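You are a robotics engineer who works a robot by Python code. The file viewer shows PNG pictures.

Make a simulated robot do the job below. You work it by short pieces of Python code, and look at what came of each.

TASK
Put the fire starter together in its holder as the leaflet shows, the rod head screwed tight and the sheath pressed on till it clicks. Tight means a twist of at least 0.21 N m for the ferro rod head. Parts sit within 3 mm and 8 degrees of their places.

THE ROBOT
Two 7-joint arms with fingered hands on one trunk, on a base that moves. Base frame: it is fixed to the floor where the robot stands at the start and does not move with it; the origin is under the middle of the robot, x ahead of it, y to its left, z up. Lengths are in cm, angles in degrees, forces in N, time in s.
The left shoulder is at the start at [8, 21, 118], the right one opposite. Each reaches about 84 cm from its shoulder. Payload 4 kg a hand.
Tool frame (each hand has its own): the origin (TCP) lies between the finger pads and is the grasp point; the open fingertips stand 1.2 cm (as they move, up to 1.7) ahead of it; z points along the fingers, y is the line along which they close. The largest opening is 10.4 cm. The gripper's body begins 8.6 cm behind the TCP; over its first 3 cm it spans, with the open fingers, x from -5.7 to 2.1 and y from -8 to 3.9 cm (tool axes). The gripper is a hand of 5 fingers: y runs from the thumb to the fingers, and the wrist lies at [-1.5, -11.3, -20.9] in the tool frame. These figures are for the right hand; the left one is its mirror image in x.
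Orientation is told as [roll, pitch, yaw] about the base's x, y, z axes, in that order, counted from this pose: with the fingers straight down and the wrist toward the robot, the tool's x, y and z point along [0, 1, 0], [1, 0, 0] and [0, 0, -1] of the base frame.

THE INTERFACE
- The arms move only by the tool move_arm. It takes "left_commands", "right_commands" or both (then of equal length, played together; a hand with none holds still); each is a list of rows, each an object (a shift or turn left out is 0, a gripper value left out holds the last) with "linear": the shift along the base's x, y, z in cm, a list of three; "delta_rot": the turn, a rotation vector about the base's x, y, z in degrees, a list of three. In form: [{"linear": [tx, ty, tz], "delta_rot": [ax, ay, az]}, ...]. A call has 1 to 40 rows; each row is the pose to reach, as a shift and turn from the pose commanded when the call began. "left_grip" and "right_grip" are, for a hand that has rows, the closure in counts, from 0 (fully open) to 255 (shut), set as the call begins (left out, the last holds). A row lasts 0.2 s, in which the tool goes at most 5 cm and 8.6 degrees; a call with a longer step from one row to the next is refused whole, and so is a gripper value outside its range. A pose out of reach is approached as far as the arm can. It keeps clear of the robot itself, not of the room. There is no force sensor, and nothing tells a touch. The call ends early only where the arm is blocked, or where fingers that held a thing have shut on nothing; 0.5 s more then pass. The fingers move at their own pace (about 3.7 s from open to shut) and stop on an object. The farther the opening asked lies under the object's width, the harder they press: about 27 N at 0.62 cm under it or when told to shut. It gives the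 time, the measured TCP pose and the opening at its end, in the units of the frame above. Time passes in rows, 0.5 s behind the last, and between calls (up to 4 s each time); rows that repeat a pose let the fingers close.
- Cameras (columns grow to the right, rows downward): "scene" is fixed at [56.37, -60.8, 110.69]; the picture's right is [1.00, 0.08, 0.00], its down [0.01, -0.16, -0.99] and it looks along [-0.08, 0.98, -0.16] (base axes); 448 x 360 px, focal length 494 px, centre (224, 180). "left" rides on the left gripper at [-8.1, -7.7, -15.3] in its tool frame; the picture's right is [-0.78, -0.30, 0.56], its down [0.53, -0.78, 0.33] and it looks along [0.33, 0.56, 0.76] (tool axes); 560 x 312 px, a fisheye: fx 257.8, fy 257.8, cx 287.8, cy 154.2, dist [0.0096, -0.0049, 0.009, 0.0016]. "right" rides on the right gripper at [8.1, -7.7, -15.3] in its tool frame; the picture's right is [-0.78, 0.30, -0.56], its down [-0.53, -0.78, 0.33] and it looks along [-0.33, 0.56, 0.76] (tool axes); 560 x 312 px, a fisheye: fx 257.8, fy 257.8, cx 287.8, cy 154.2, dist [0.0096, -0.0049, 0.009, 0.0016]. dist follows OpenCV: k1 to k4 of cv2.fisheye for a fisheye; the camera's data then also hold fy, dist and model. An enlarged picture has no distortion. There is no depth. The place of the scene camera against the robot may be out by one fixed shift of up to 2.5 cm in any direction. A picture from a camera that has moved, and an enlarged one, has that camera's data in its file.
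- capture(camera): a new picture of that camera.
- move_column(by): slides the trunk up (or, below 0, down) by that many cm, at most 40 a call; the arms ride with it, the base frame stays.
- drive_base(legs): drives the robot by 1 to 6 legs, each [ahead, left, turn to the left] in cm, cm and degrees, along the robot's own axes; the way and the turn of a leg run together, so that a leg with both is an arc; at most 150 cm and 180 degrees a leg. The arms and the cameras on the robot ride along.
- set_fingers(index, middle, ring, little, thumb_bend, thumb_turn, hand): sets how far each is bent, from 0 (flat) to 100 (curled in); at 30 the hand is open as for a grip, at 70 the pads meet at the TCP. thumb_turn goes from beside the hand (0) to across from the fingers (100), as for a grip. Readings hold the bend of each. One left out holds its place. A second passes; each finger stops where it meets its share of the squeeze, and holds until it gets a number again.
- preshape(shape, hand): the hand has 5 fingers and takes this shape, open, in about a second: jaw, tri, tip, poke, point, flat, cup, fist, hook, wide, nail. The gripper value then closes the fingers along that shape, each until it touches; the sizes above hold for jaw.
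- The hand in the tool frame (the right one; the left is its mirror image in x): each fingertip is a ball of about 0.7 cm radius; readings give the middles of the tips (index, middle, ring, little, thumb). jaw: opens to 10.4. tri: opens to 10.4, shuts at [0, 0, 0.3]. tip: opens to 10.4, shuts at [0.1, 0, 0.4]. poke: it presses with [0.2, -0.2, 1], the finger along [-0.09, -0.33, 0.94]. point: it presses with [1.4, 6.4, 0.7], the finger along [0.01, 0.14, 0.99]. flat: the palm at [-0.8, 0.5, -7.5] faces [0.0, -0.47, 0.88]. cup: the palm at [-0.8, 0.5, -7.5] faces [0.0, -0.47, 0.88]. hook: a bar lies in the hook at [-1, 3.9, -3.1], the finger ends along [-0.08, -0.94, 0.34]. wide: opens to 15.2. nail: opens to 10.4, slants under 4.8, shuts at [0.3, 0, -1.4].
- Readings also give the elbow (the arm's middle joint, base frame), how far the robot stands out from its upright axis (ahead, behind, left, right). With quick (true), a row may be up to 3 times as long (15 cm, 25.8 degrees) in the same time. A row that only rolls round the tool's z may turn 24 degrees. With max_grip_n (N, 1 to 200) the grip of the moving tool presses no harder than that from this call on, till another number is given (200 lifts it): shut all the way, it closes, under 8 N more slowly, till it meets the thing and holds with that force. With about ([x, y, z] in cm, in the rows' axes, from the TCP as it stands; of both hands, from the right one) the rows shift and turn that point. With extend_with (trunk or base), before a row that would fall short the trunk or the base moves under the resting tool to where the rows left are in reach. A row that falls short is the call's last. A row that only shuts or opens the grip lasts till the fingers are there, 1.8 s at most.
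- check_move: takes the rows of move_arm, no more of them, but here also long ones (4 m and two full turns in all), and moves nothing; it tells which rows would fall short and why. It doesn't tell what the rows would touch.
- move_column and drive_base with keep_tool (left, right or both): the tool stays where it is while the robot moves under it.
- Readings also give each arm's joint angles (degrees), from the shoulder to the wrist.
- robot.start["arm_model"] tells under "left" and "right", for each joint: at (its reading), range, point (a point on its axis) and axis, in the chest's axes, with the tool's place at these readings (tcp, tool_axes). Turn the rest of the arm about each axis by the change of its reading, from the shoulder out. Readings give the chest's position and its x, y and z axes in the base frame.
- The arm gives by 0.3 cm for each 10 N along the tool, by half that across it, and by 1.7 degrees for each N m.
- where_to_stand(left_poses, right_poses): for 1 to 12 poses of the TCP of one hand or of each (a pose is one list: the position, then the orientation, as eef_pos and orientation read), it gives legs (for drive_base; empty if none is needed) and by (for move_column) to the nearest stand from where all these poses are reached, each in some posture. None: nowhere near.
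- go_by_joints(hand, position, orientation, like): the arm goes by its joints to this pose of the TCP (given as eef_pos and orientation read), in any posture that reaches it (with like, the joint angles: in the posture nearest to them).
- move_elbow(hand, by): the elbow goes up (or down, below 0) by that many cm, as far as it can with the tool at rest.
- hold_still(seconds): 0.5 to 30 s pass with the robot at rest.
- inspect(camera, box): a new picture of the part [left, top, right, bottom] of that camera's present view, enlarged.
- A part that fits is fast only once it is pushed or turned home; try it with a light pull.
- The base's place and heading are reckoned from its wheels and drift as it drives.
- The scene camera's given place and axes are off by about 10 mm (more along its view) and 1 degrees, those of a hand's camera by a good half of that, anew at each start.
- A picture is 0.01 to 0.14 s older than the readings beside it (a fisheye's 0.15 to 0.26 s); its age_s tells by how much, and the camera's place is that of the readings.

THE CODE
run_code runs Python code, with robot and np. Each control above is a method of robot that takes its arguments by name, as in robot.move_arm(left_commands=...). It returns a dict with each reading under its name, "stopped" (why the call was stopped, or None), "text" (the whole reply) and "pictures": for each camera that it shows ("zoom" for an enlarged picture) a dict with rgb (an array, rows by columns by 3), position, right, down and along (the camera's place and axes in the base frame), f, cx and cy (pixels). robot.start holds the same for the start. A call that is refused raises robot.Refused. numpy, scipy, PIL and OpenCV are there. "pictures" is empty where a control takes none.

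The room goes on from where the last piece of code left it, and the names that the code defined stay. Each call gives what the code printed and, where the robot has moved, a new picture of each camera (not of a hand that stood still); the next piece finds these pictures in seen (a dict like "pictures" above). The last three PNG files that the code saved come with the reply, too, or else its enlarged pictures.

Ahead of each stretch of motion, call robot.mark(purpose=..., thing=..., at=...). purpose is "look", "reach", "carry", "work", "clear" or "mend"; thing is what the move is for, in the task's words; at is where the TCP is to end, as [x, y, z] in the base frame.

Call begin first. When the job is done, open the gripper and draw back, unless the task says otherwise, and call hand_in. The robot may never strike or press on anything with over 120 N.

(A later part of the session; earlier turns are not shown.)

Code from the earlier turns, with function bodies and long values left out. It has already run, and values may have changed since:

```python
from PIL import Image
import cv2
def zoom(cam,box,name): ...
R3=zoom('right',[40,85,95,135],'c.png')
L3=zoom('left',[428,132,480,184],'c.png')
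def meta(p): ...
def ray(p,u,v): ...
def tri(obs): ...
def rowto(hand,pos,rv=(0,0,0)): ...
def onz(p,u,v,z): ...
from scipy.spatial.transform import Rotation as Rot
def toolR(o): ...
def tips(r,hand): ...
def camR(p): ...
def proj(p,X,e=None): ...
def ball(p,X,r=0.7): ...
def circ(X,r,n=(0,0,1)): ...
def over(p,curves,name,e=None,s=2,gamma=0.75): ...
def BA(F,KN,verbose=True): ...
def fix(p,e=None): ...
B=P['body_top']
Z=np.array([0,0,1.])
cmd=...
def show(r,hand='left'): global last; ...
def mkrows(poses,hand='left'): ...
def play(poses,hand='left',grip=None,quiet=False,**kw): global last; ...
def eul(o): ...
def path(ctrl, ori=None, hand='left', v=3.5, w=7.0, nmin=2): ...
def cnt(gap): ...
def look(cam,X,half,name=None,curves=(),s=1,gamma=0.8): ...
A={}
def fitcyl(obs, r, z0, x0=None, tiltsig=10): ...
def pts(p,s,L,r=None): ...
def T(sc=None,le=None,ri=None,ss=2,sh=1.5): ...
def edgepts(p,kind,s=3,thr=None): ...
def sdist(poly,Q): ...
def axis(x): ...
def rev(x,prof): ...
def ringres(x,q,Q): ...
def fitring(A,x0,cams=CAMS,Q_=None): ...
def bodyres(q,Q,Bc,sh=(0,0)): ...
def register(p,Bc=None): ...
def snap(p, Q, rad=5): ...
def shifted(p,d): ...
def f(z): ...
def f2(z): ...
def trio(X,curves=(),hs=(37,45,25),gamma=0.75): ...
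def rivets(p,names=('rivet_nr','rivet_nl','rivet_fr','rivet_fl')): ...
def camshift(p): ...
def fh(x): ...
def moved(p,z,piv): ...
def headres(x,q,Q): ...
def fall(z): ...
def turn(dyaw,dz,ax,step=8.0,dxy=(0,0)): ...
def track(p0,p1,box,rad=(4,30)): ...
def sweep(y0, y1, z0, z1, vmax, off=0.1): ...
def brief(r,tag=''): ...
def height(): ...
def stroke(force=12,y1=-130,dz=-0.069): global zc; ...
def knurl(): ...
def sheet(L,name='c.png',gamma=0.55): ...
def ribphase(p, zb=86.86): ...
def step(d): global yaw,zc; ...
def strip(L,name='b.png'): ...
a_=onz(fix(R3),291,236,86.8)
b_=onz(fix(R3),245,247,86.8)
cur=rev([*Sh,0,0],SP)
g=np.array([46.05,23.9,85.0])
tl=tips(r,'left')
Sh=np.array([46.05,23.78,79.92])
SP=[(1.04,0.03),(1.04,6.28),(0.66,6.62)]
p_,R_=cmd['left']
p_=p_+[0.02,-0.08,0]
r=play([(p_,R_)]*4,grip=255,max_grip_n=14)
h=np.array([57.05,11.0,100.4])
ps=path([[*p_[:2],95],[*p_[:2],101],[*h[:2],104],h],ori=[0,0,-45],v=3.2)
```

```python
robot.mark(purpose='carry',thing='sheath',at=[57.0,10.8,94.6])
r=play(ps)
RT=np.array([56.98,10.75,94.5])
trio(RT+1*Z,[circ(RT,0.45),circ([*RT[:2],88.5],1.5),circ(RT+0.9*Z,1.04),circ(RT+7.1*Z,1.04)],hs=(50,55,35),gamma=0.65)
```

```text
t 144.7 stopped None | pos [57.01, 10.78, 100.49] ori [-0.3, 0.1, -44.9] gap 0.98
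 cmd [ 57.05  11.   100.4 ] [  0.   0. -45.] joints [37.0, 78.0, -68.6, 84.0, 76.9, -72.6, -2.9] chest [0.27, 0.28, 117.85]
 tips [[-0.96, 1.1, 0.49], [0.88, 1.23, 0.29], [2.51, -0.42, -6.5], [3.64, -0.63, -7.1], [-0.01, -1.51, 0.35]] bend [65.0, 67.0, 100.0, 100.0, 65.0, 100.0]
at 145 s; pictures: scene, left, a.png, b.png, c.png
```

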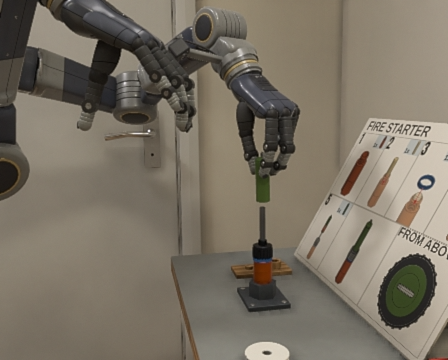

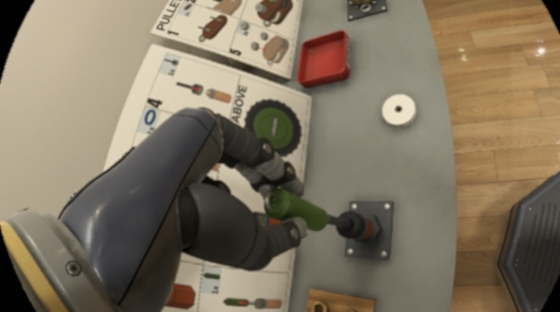

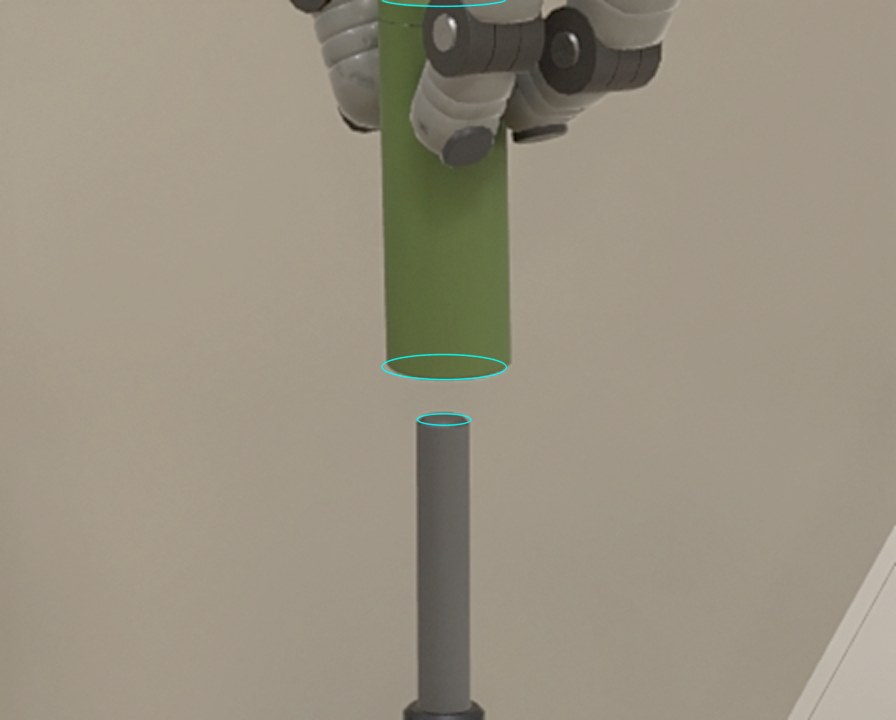

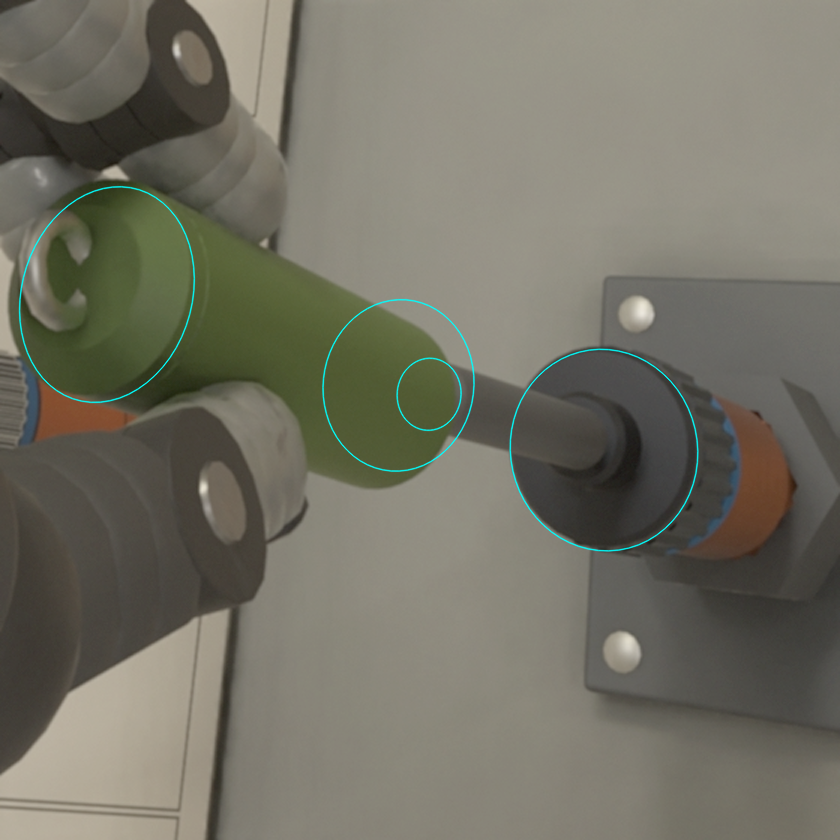

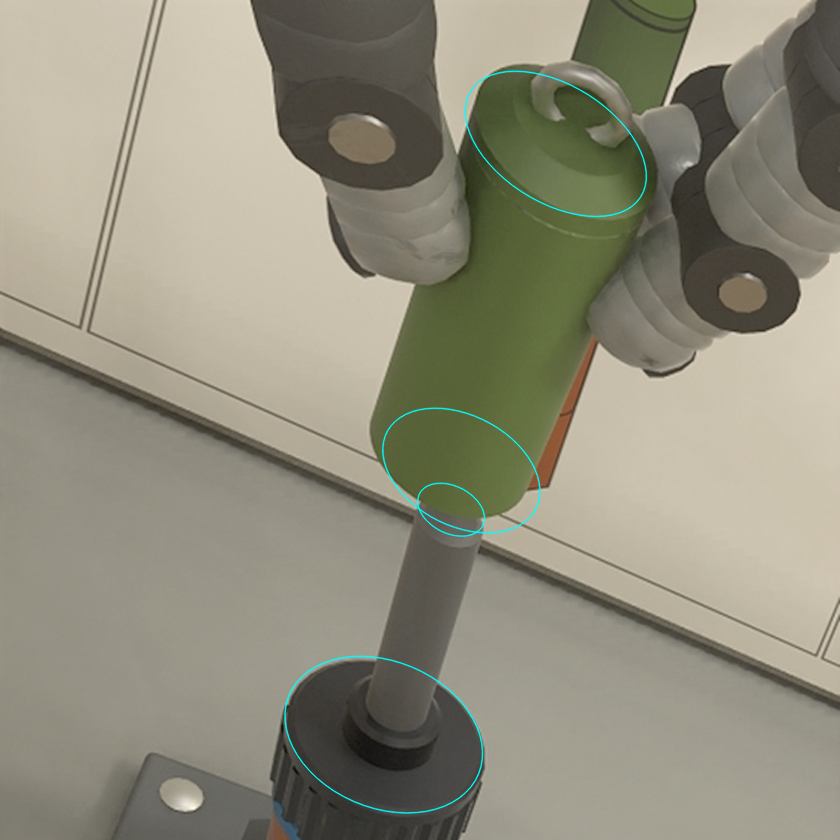

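```python
def sp(c,s,L):
    q=fix(A[c]);return [(q,u,v) for u,v in snap(A[c],np.array(L)/s,3)]
xr=fitcyl(sp('scene',2,[(417,440),(470,440),(418,680),(470,680)])+sp('left',1.5,[(465,367),(510,383),(460,438),(500,449)])+sp('right',1.5,[(410,530),(382,645),(478,560),(446,668)]),0.44,94.5)
xs=fitcyl(sp('scene',2,[(382,160),(508,170),(386,350),(511,350)])+sp('left',1.5,[(300,264),(400,314),(320,474),(355,486),(150,190),(118,407)])+sp('right',1.5,[(411,300),(377,405),(534,475),(585,352),(636,232),(466,128)]),1.04,95.4)
```

```text
axis [56.964 10.724 -0.164  0.032  0.008] sd [0.015 0.014 0.274 0.362 0.006] res [ 0.   -0.01 -0.01 -0.01 -0.03 -0.01  0.01  0.01 -0.   -0.    0.04  0.01 -0.    0.    0.  ]
axis [57.053 11.018 -0.871 -3.188  0.007] sd [0.015 0.01  0.328 0.155 0.005] res [ 0.02 -0.03 -0.   -0.   -0.03 -0.03  0.02  0.02 -0.03  0.02 -0.02 -0.01  0.04  0.03  0.04 -0.02 -0.   -0.01  0.  ]
at 145 s; pictures: none, as the robot has not moved
```

```python
p_,R_=cmd['left'];Rs=Rot.from_rotvec([-3.1,0.7,0],degrees=True)*R_
ps=path([p_+[-0.01,0,-0.5]],ori=Rs,nmin=3,v=1)+[(p_+[-0.01,0,-0.9],Rs),(p_+[-0.01,0,-1.2],Rs)]
r=play(ps)
trio(RT+1*Z,[circ(RT,0.45),circ([*RT[:2],88.5],1.5),circ(RT-0.3*Z,1.04),circ(RT+5.9*Z,1.04)],hs=(50,55,35),gamma=0.65)
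```

```text
t 146.0 stopped None | pos [56.93, 10.93, 99.15] ori [-2.7, -1.8, -44.9] gap 0.98
 cmd [57.04 11.   99.2 ] [ -2.688  -1.696 -44.96 ] joints [38.4, 74.8, -68.2, 83.9, 77.4, -70.7, -4.7] chest [0.27, 0.28, 117.86]
 tips [[-0.96, 1.1, 0.49], [0.88, 1.23, 0.29], [2.51, -0.42, -6.5], [3.64, -0.63, -7.1], [-0.01, -1.51, 0.35]] bend [65.0, 67.0, 100.0, 100.0, 65.0, 100.0]
at 146 s; pictures: scene, left, a.png, b.png, c.png
```

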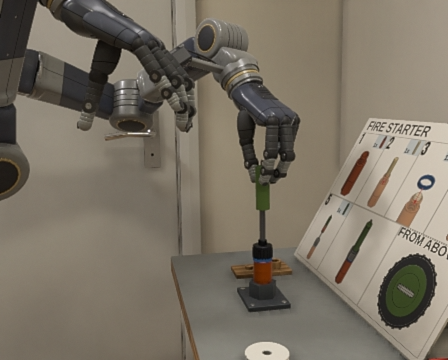

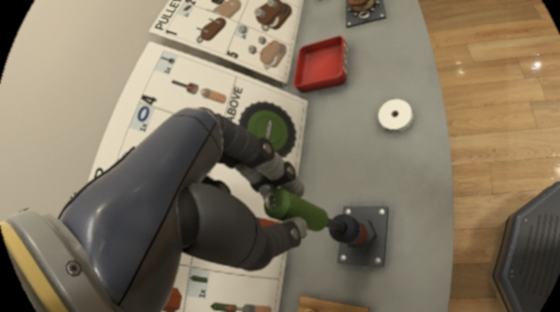

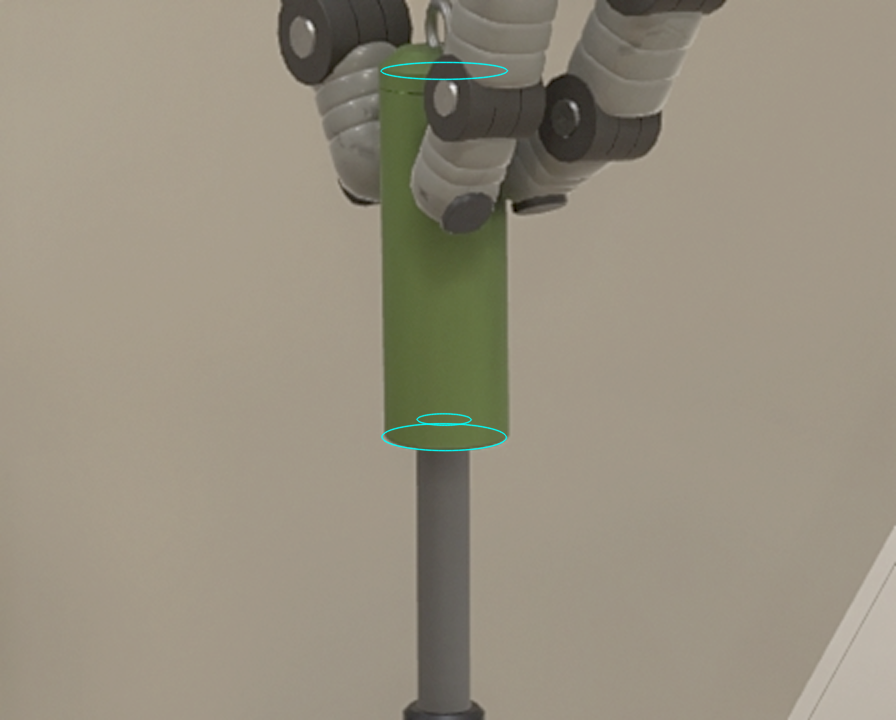

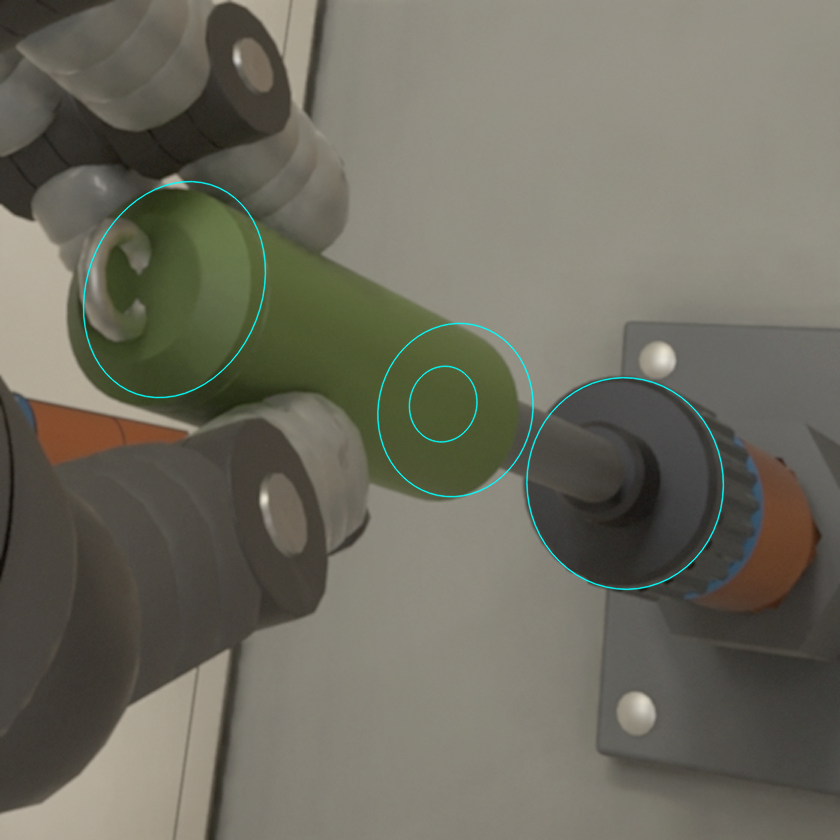

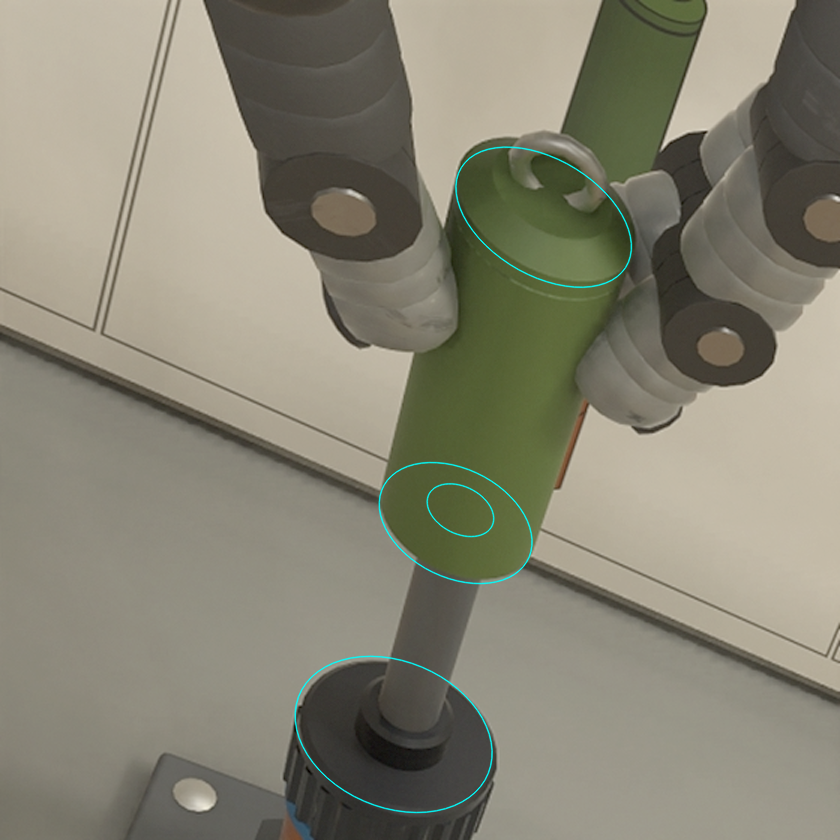

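```python
r=play(path([[57.02,10.98,94.72]],v=1.4))
CT=np.array([56.99,10.75,89.5])
trio(CT+1.5*Z,[circ([*CT[:2],88.5],1.5),circ(CT+0.25*Z,1.04),circ(CT+6.45*Z,1.04)],hs=(37,55,35),gamma=0.65)
```

```text
t 147.6 stopped None | pos [57.0, 10.93, 94.8] ori [-2.7, -1.8, -44.9] gap 0.96
 cmd [57.02 10.98 94.72] [ -2.688  -1.696 -44.96 ] joints [39.5, 69.9, -71.9, 83.7, 74.2, -66.3, -6.6] chest [0.27, 0.27, 117.86]
 tips [[-0.96, 1.1, 0.49], [0.84, 1.28, 0.39], [2.51, -0.42, -6.5], [3.64, -0.63, -7.1], [-0.05, -1.56, 0.25]] bend [65.0, 65.0, 100.0, 100.0, 64.0, 100.0]
at 148 s; pictures: scene, left, a.png, b.png, c.png
```

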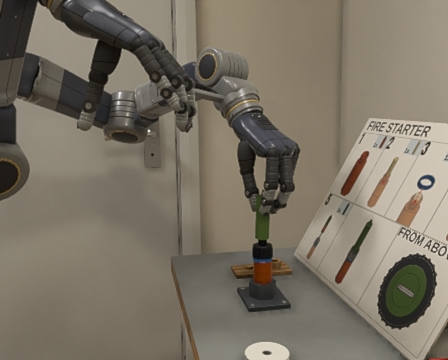

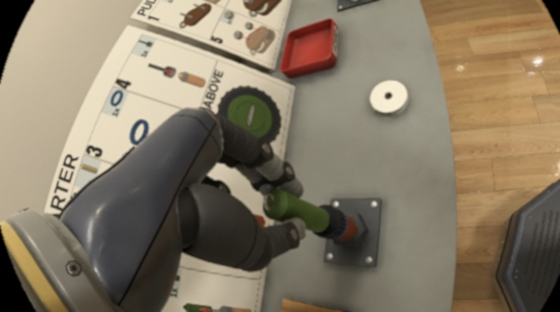

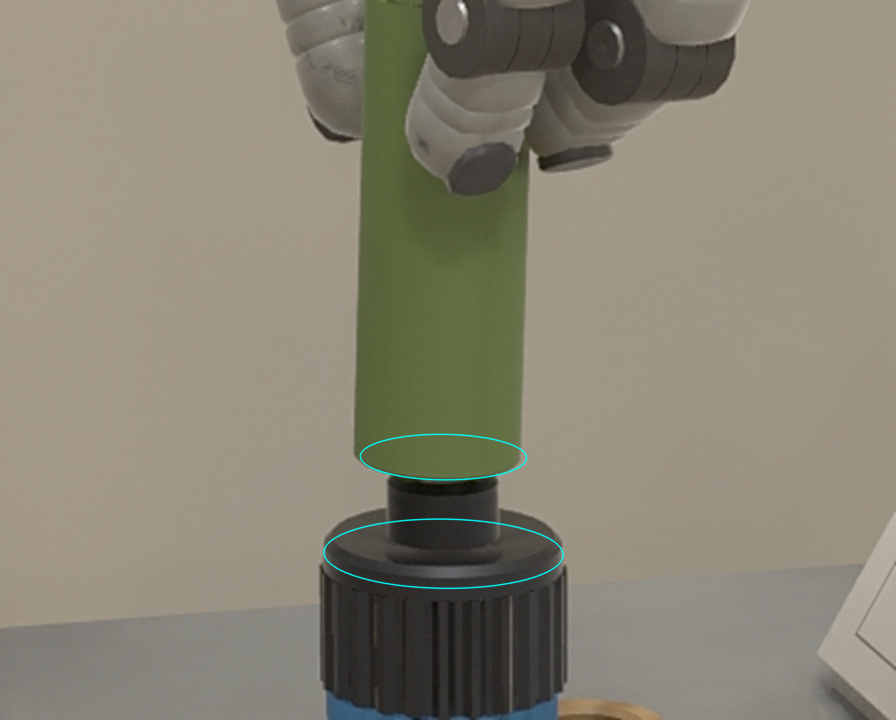

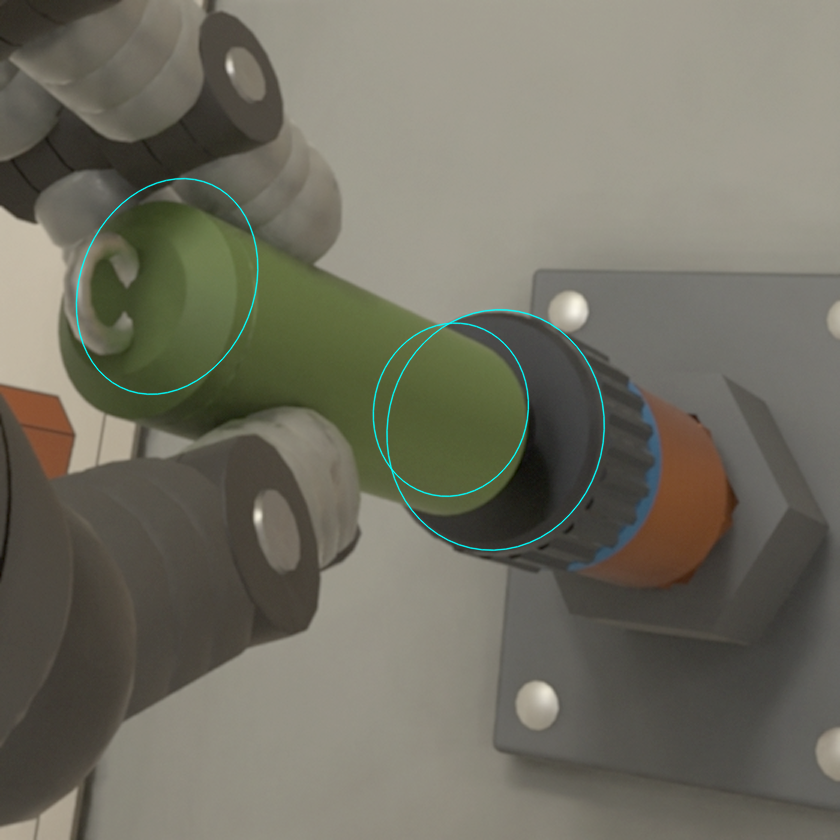

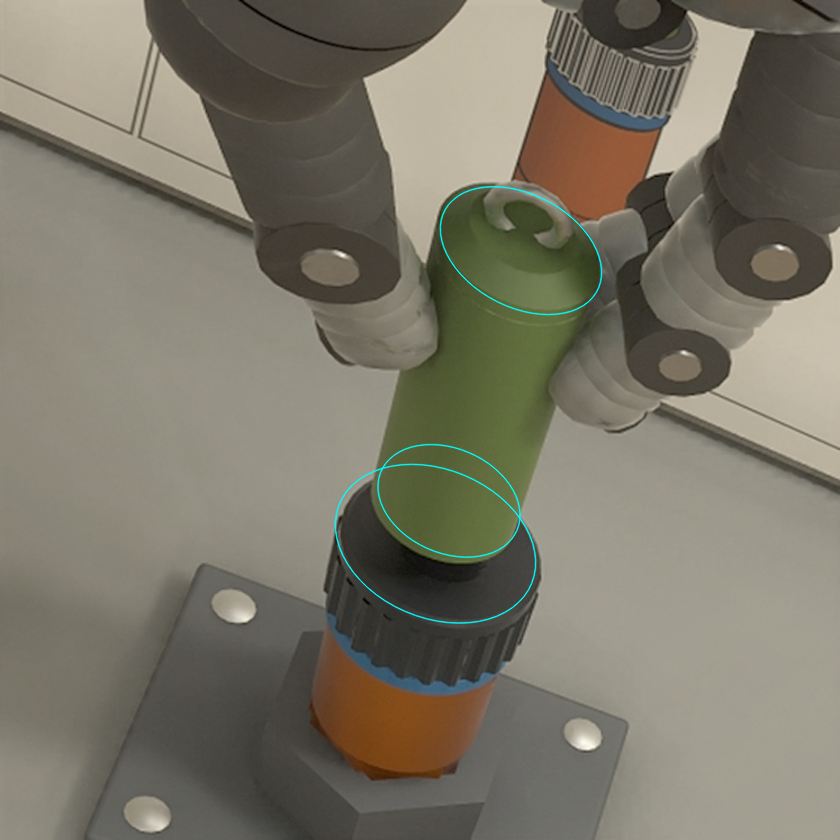

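```python
xs=fitcyl(sp('scene',2,[(361,160),(528,180),(354,440),(521,440)])+sp('left',1.5,[(350,280),(460,335),(370,494),(420,510),(225,220),(180,431)])+sp('right',1.5,[(396,385),(376,470),(524,505),(545,432),(591,300),(432,250)]),1.04,89.75)
xb=fitcyl(sp('left',1.5,[(660,396),(690,413),(590,575),(630,585)])+sp('right',1.5,[(322,640),(313,685),(497,680),(485,725)]),1.38,85,tiltsig=0.1)
print(bodyres(fix(A['left']),snap(A['left'],np.array([(660,396),(690,413),(590,575),(630,585)])/1.5,3),B),bodyres(fix(A['right']),snap(A['right'],np.array([(322,640),(313,685),(497,680),(485,725)])/1.5,3),B))
```

```text
axis [56.925 10.869  2.037  0.762  0.007] sd [0.014 0.01  0.307 0.172 0.005] res [ 0.05 -0.05  0.01 -0.02 -0.07 -0.07  0.07  0.08 -0.06  0.07 -0.08 -0.07  0.09  0.09  0.04 -0.08  0.    0.    0.  ]
axis [57.239 10.75  -0.007  0.052  0.017] sd [0.039 0.01  0.1   0.098 0.008] res [-0.02  0.02  0.03 -0.02  0.   -0.01 -0.03  0.02 -0.    0.01  0.  ]
[-1.302  1.271  0.963 -0.213] [-3.254 -2.723  2.377  4.214]
at 148 s; pictures: none, as the robot has not moved
```

```python
robot.mark(purpose='work',thing='sheath',at=[57.0,10.8,93.6])
R_=cmd['left'][1]
r=play([(np.array(p),R_) for p in [(57.06,10.89,94.66),(57.06,10.88,94.5),(57.06,10.88,94.3),(57.06,10.88,94.1)]])
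trio(CT+1.5*Z,[circ([*CT[:2],88.62],1.04)],hs=(37,55,35),gamma=0.65)
```

```text
t 148.7 stopped None | pos [56.92, 10.83, 94.21] ori [-2.7, -1.8, -44.9] gap 1.01
 cmd [57.06 10.88 94.1 ] [ -2.688  -1.696 -44.96 ] joints [39.5, 69.2, -72.3, 83.7, 73.7, -65.8, -6.8] chest [0.27, 0.28, 117.86]
 tips [[-1.01, 1.08, 0.51], [0.88, 1.17, 0.4], [2.51, -0.42, -6.5], [3.64, -0.63, -7.1], [0.11, -1.63, 0.27]] bend [66.0, 66.0, 100.0, 100.0, 64.0, 100.0]
at 149 s; pictures: scene, left, a.png, b.png, c.png
```

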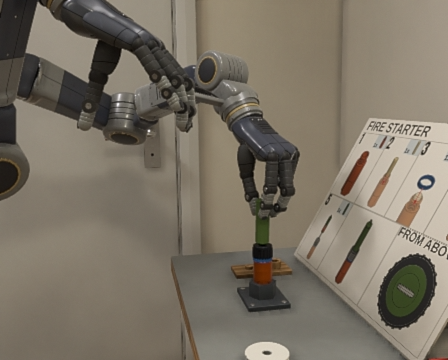

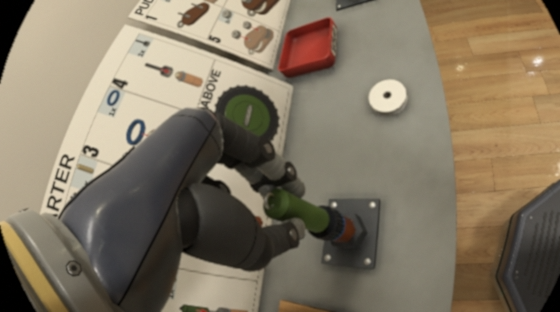

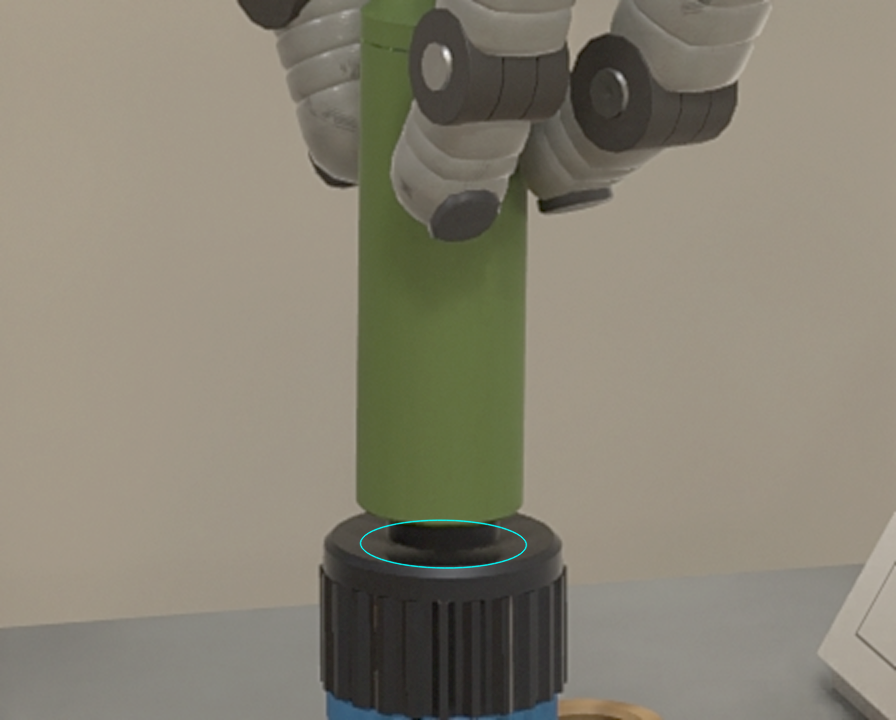

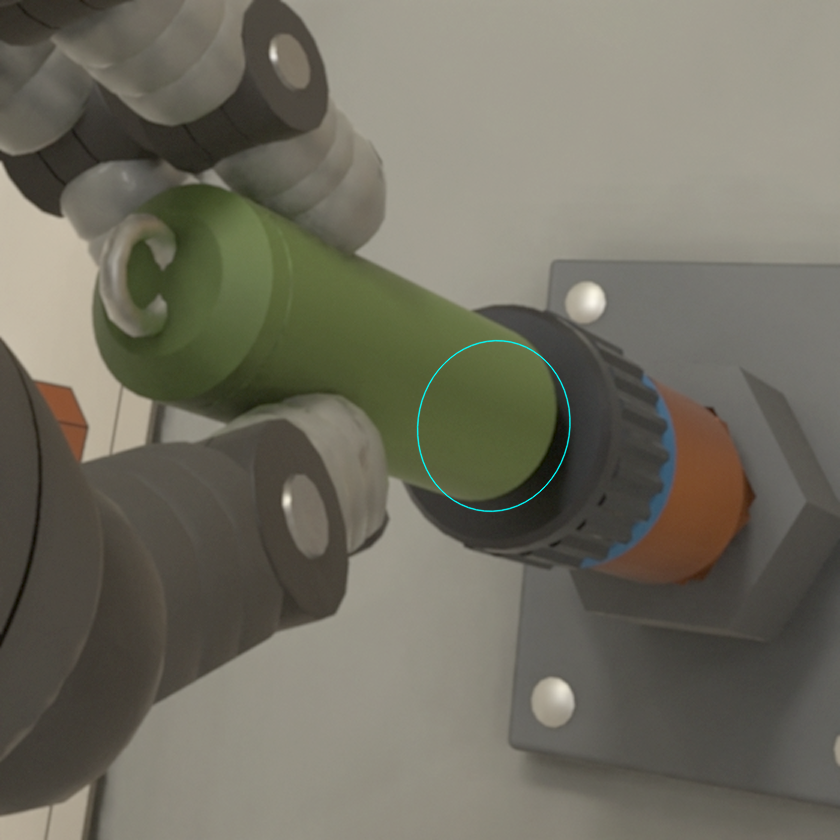

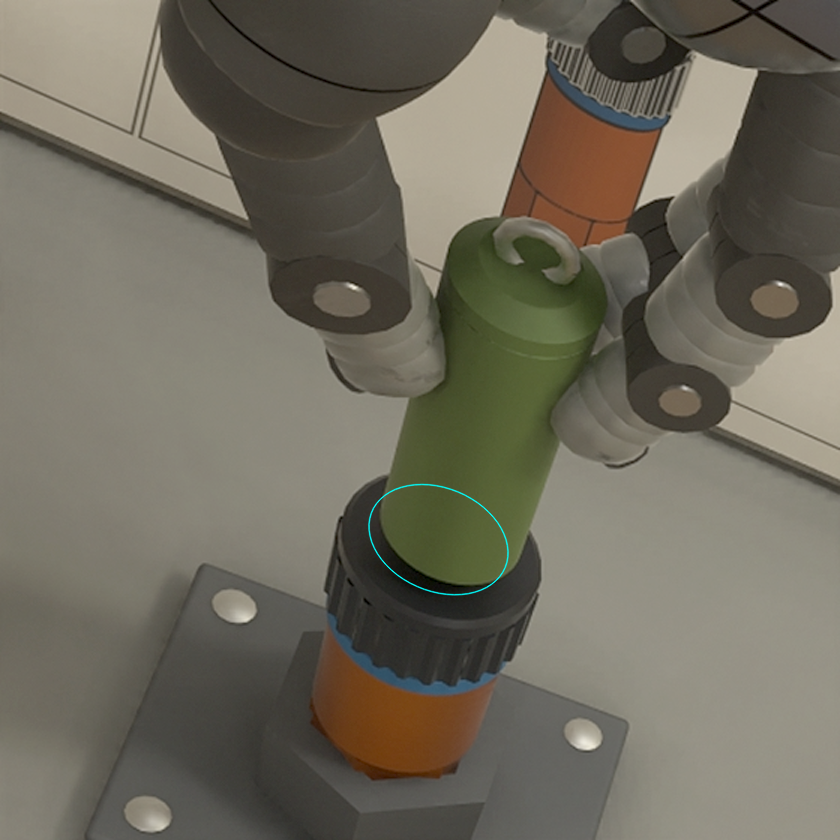

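```python
r=play([(np.array([57.08,10.89,z]),R_) for z in (94.05,93.95,93.8,93.6,93.4,93.2,93.05)],grip=255,max_grip_n=22)
trio(CT+1.5*Z,[circ([*CT[:2],88.62],1.04)],hs=(37,55,35),gamma=0.65)
```

```text
t 150.5 stopped None | pos [56.86, 10.68, 93.73] ori [-2.5, -2.2, -45.2] gap 0.9
 cmd [57.08 10.89 93.05] [ -2.688  -1.696 -44.96 ] joints [39.4, 68.3, -72.6, 83.3, 73.2, -65.0, -7.4] chest [0.06, 0.11, 117.97]
 tips [[-0.59, 1.05, 0.49], [0.87, 1.22, 0.35], [2.51, -0.42, -6.5], [3.64, -0.63, -7.1], [0.19, -1.46, 0.25]] bend [65.0, 67.0, 100.0, 100.0, 64.0, 100.0]
at 150 s; pictures: scene, left, a.png, b.png, c.png
```

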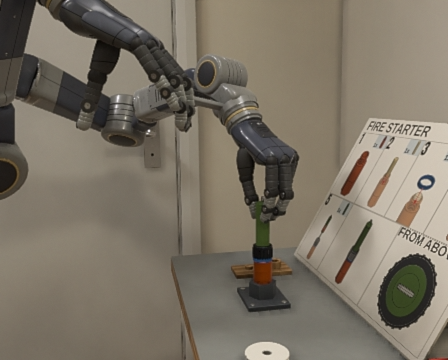

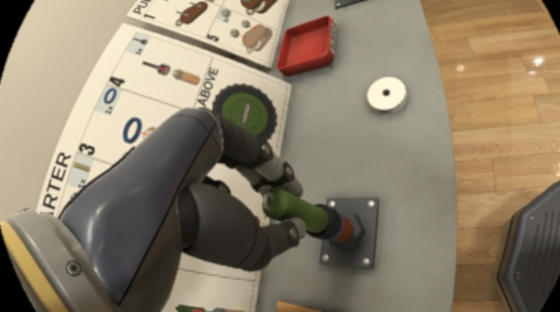

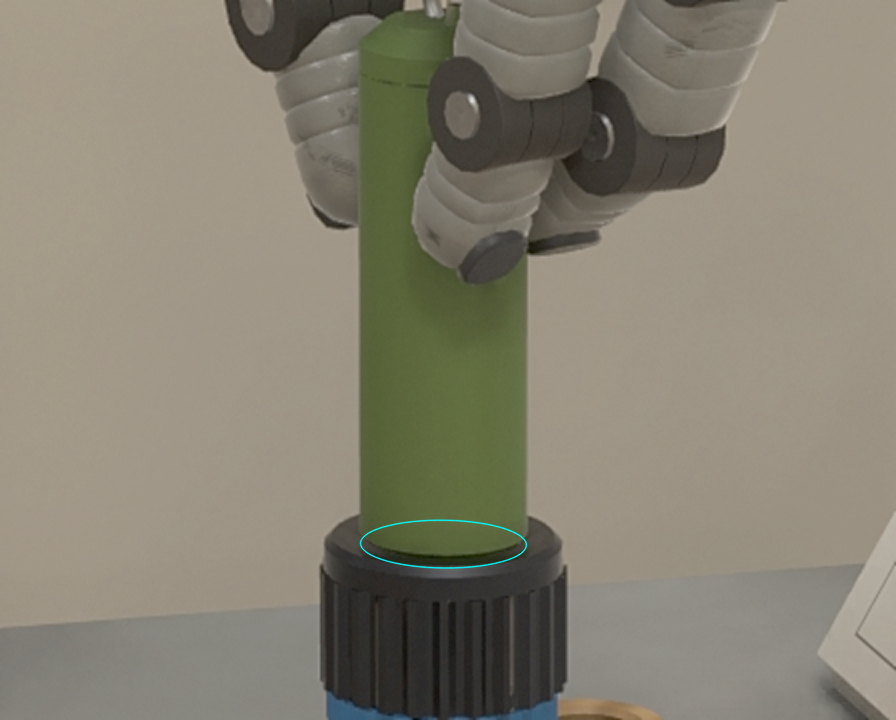

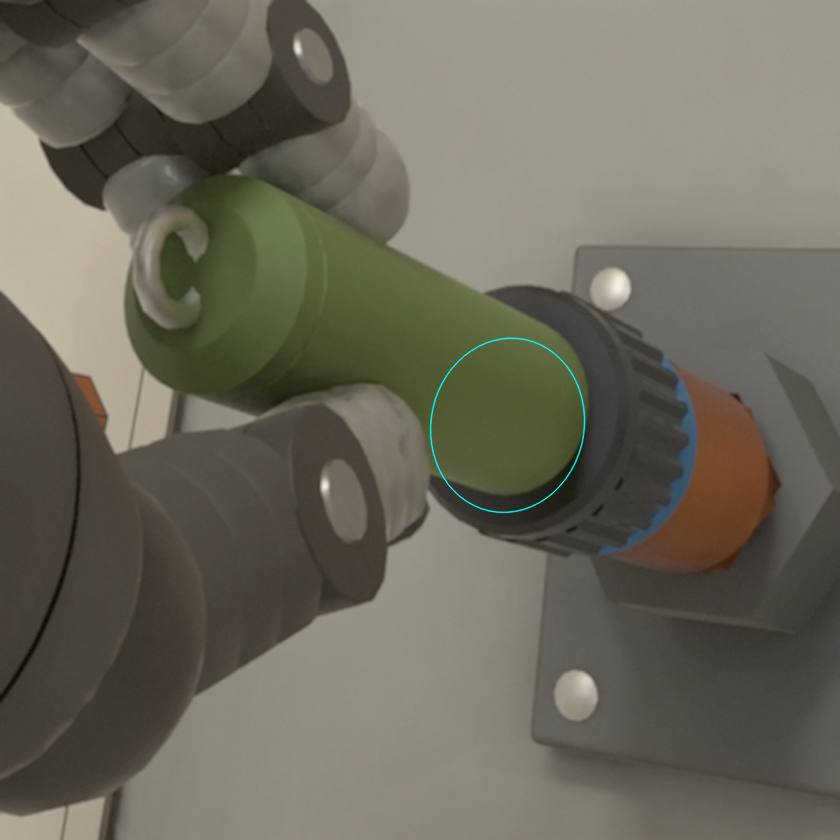

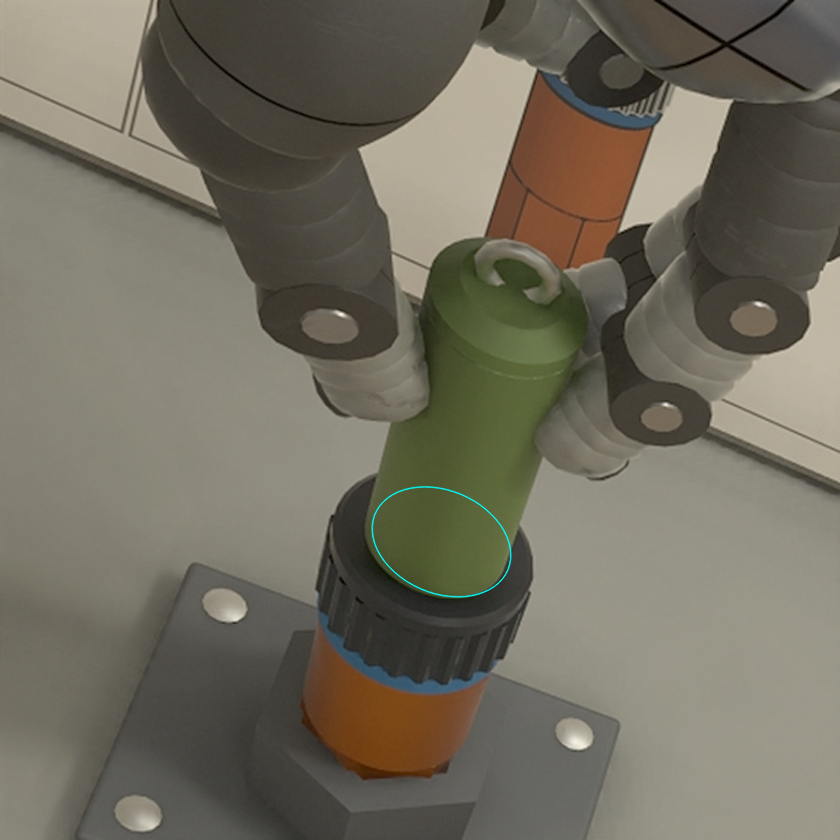

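```python
PS=[A['scene']]
r=play([(np.array([57.14,10.95,z]),R_) for z in (92.85,92.62)])
trio(CT+1.5*Z,[],hs=(37,55,0),gamma=0.65);PS.append(A['scene'])
def strip2(L,name='c.png'):
    im=np.concatenate([cv2.resize(p['rgb'][245:305,150:295],None,fx=6,fy=5,interpolation=cv2.INTER_CUBIC) for p in L],0)
    Image.fromarray((255*(im/255.)**0.5).astype(np.uint8)).save(name)
strip2(PS)
print(track(PS[0],PS[1],(175,10,205,48),rad=(4,15)),track(PS[0],PS[1],(156,275,180,365-20),rad=(4,10)))
```

```text
t 151.2 stopped None | pos [57.01, 10.65, 93.61] ori [-2.7, -2.3, -45.2] gap 0.93
 cmd [57.14 10.95 92.62] [ -2.688  -1.696 -44.96 ] joints [39.4, 68.1, -72.5, 83.1, 73.3, -64.8, -7.9] chest [-0.02, 0.13, 118.03]
 tips [[-0.63, 1.18, 0.5], [0.87, 1.22, 0.35], [2.51, -0.42, -6.5], [3.64, -0.63, -7.1], [0.14, -1.55, 0.23]] bend [65.0, 67.0, 100.0, 100.0, 64.0, 100.0]
[-0.025  0.055  0.854] [ 0.    -0.004  0.997]
at 151 s; pictures: scene, a.png, b.png, c.png
```

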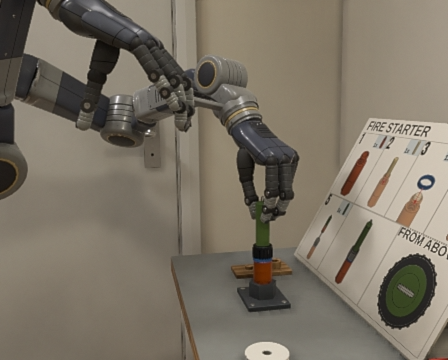

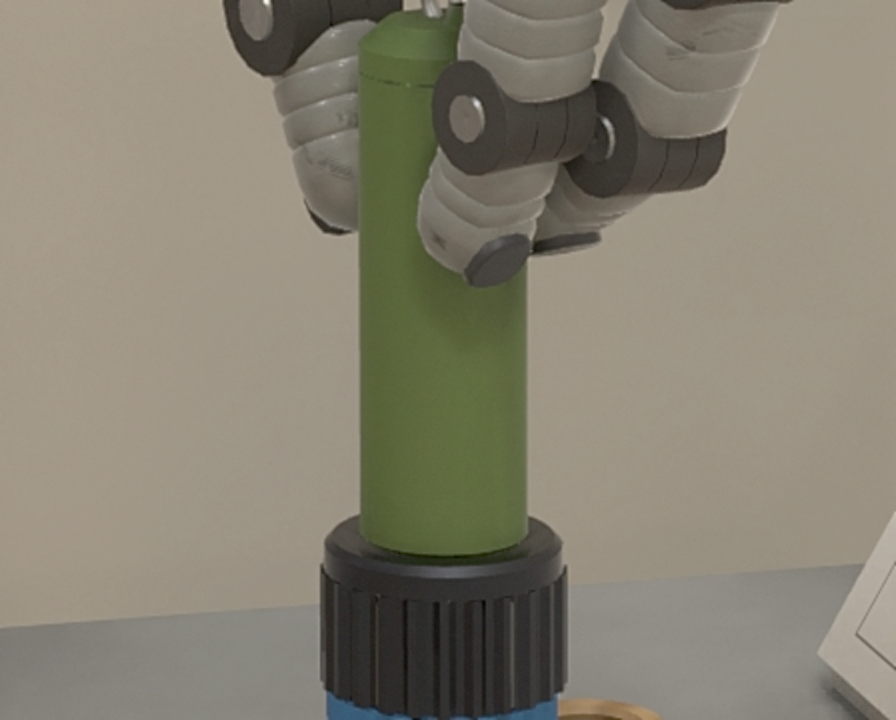

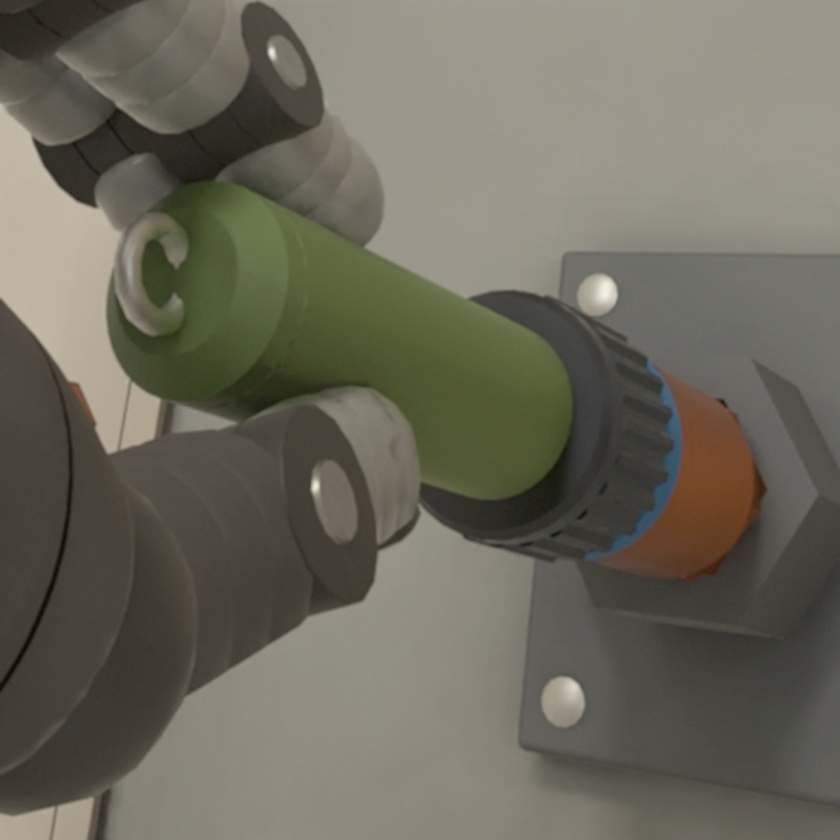

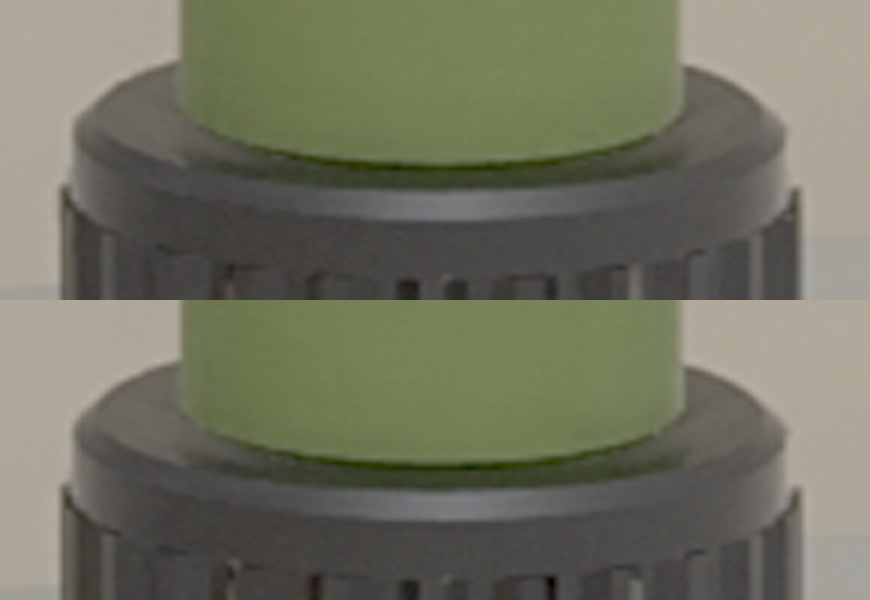

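```python
r=play([(np.array([57.08,10.90,z]),R_) for z in (93.1,93.55,93.85)])
trio(CT+1.5*Z,[],hs=(37,0,0),gamma=0.65);PS.append(A['scene'])
strip2(PS)
print(track(PS[0],PS[2],(195,262,250,284),rad=(4,10)),track(PS[0],PS[2],(156,275,180,345),rad=(4,10)))
```

```text
t 152.2 stopped None | pos [56.88, 10.77, 93.85] ori [-2.8, -1.7, -45.1] gap 0.91
 cmd [57.08 10.9  93.85] [ -2.688  -1.696 -44.96 ] joints [39.2, 68.5, -72.2, 83.4, 73.3, -65.8, -7.2] chest [0.27, 0.05, 117.93]
 tips [[-0.63, 1.18, 0.5], [0.87, 1.22, 0.35], [2.51, -0.42, -6.5], [3.64, -0.63, -7.1], [0.14, -1.55, 0.23]] bend [65.0, 67.0, 100.0, 100.0, 64.0, 100.0]
[-0.008  0.     0.995] [0.    0.    0.997]
at 152 s; pictures: scene, a.png, c.png
```

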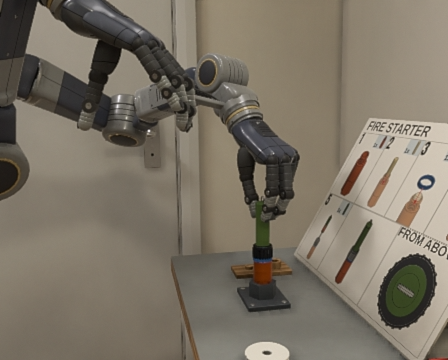

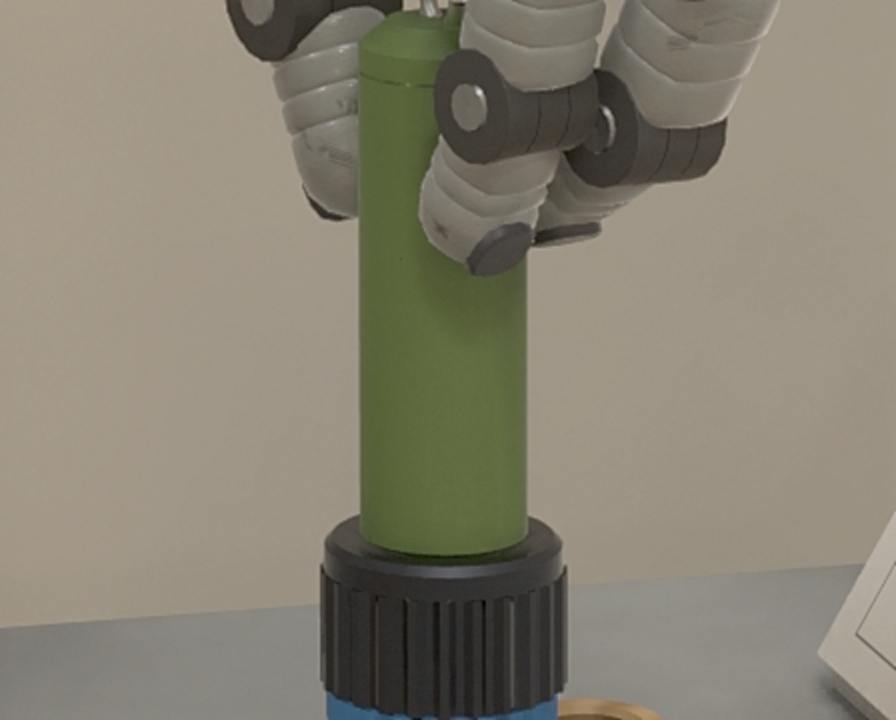

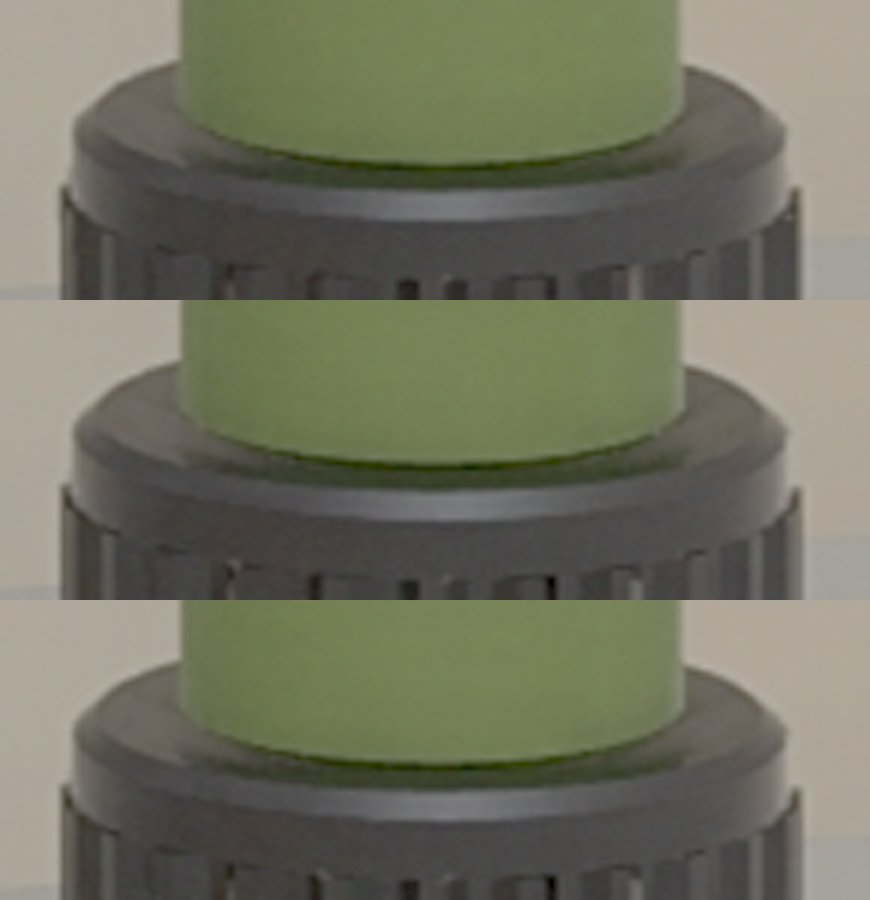

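```python
r=play([(np.array([57.08,10.90,94.02]),R_)])
trio(CT+1.5*Z,[],hs=(37,0,0),gamma=0.65);PS.append(A['scene'])
print(track(PS[0],PS[3],(195,262,250,284),rad=(4,10)),track(PS[0],PS[3],(156,275,180,345),rad=(4,10)))
```

```text
t 152.8 stopped None | pos [56.87, 10.78, 93.89] ori [-2.9, -1.7, -45.1] gap 0.9
 cmd [57.08 10.9  94.02] [ -2.688  -1.696 -44.96 ] joints [39.3, 68.6, -72.1, 83.5, 73.3, -66.0, -7.1] chest [0.32, 0.04, 117.94]
 tips [[-0.63, 1.18, 0.5], [0.78, 1.21, 0.34], [2.51, -0.42, -6.5], [3.64, -0.63, -7.1], [0.14, -1.55, 0.23]] bend [65.0, 66.0, 100.0, 100.0, 64.0, 100.0]
[-0.008 -0.004  0.994] [0.    0.    0.998]
at 153 s; pictures: scene, a.png
```

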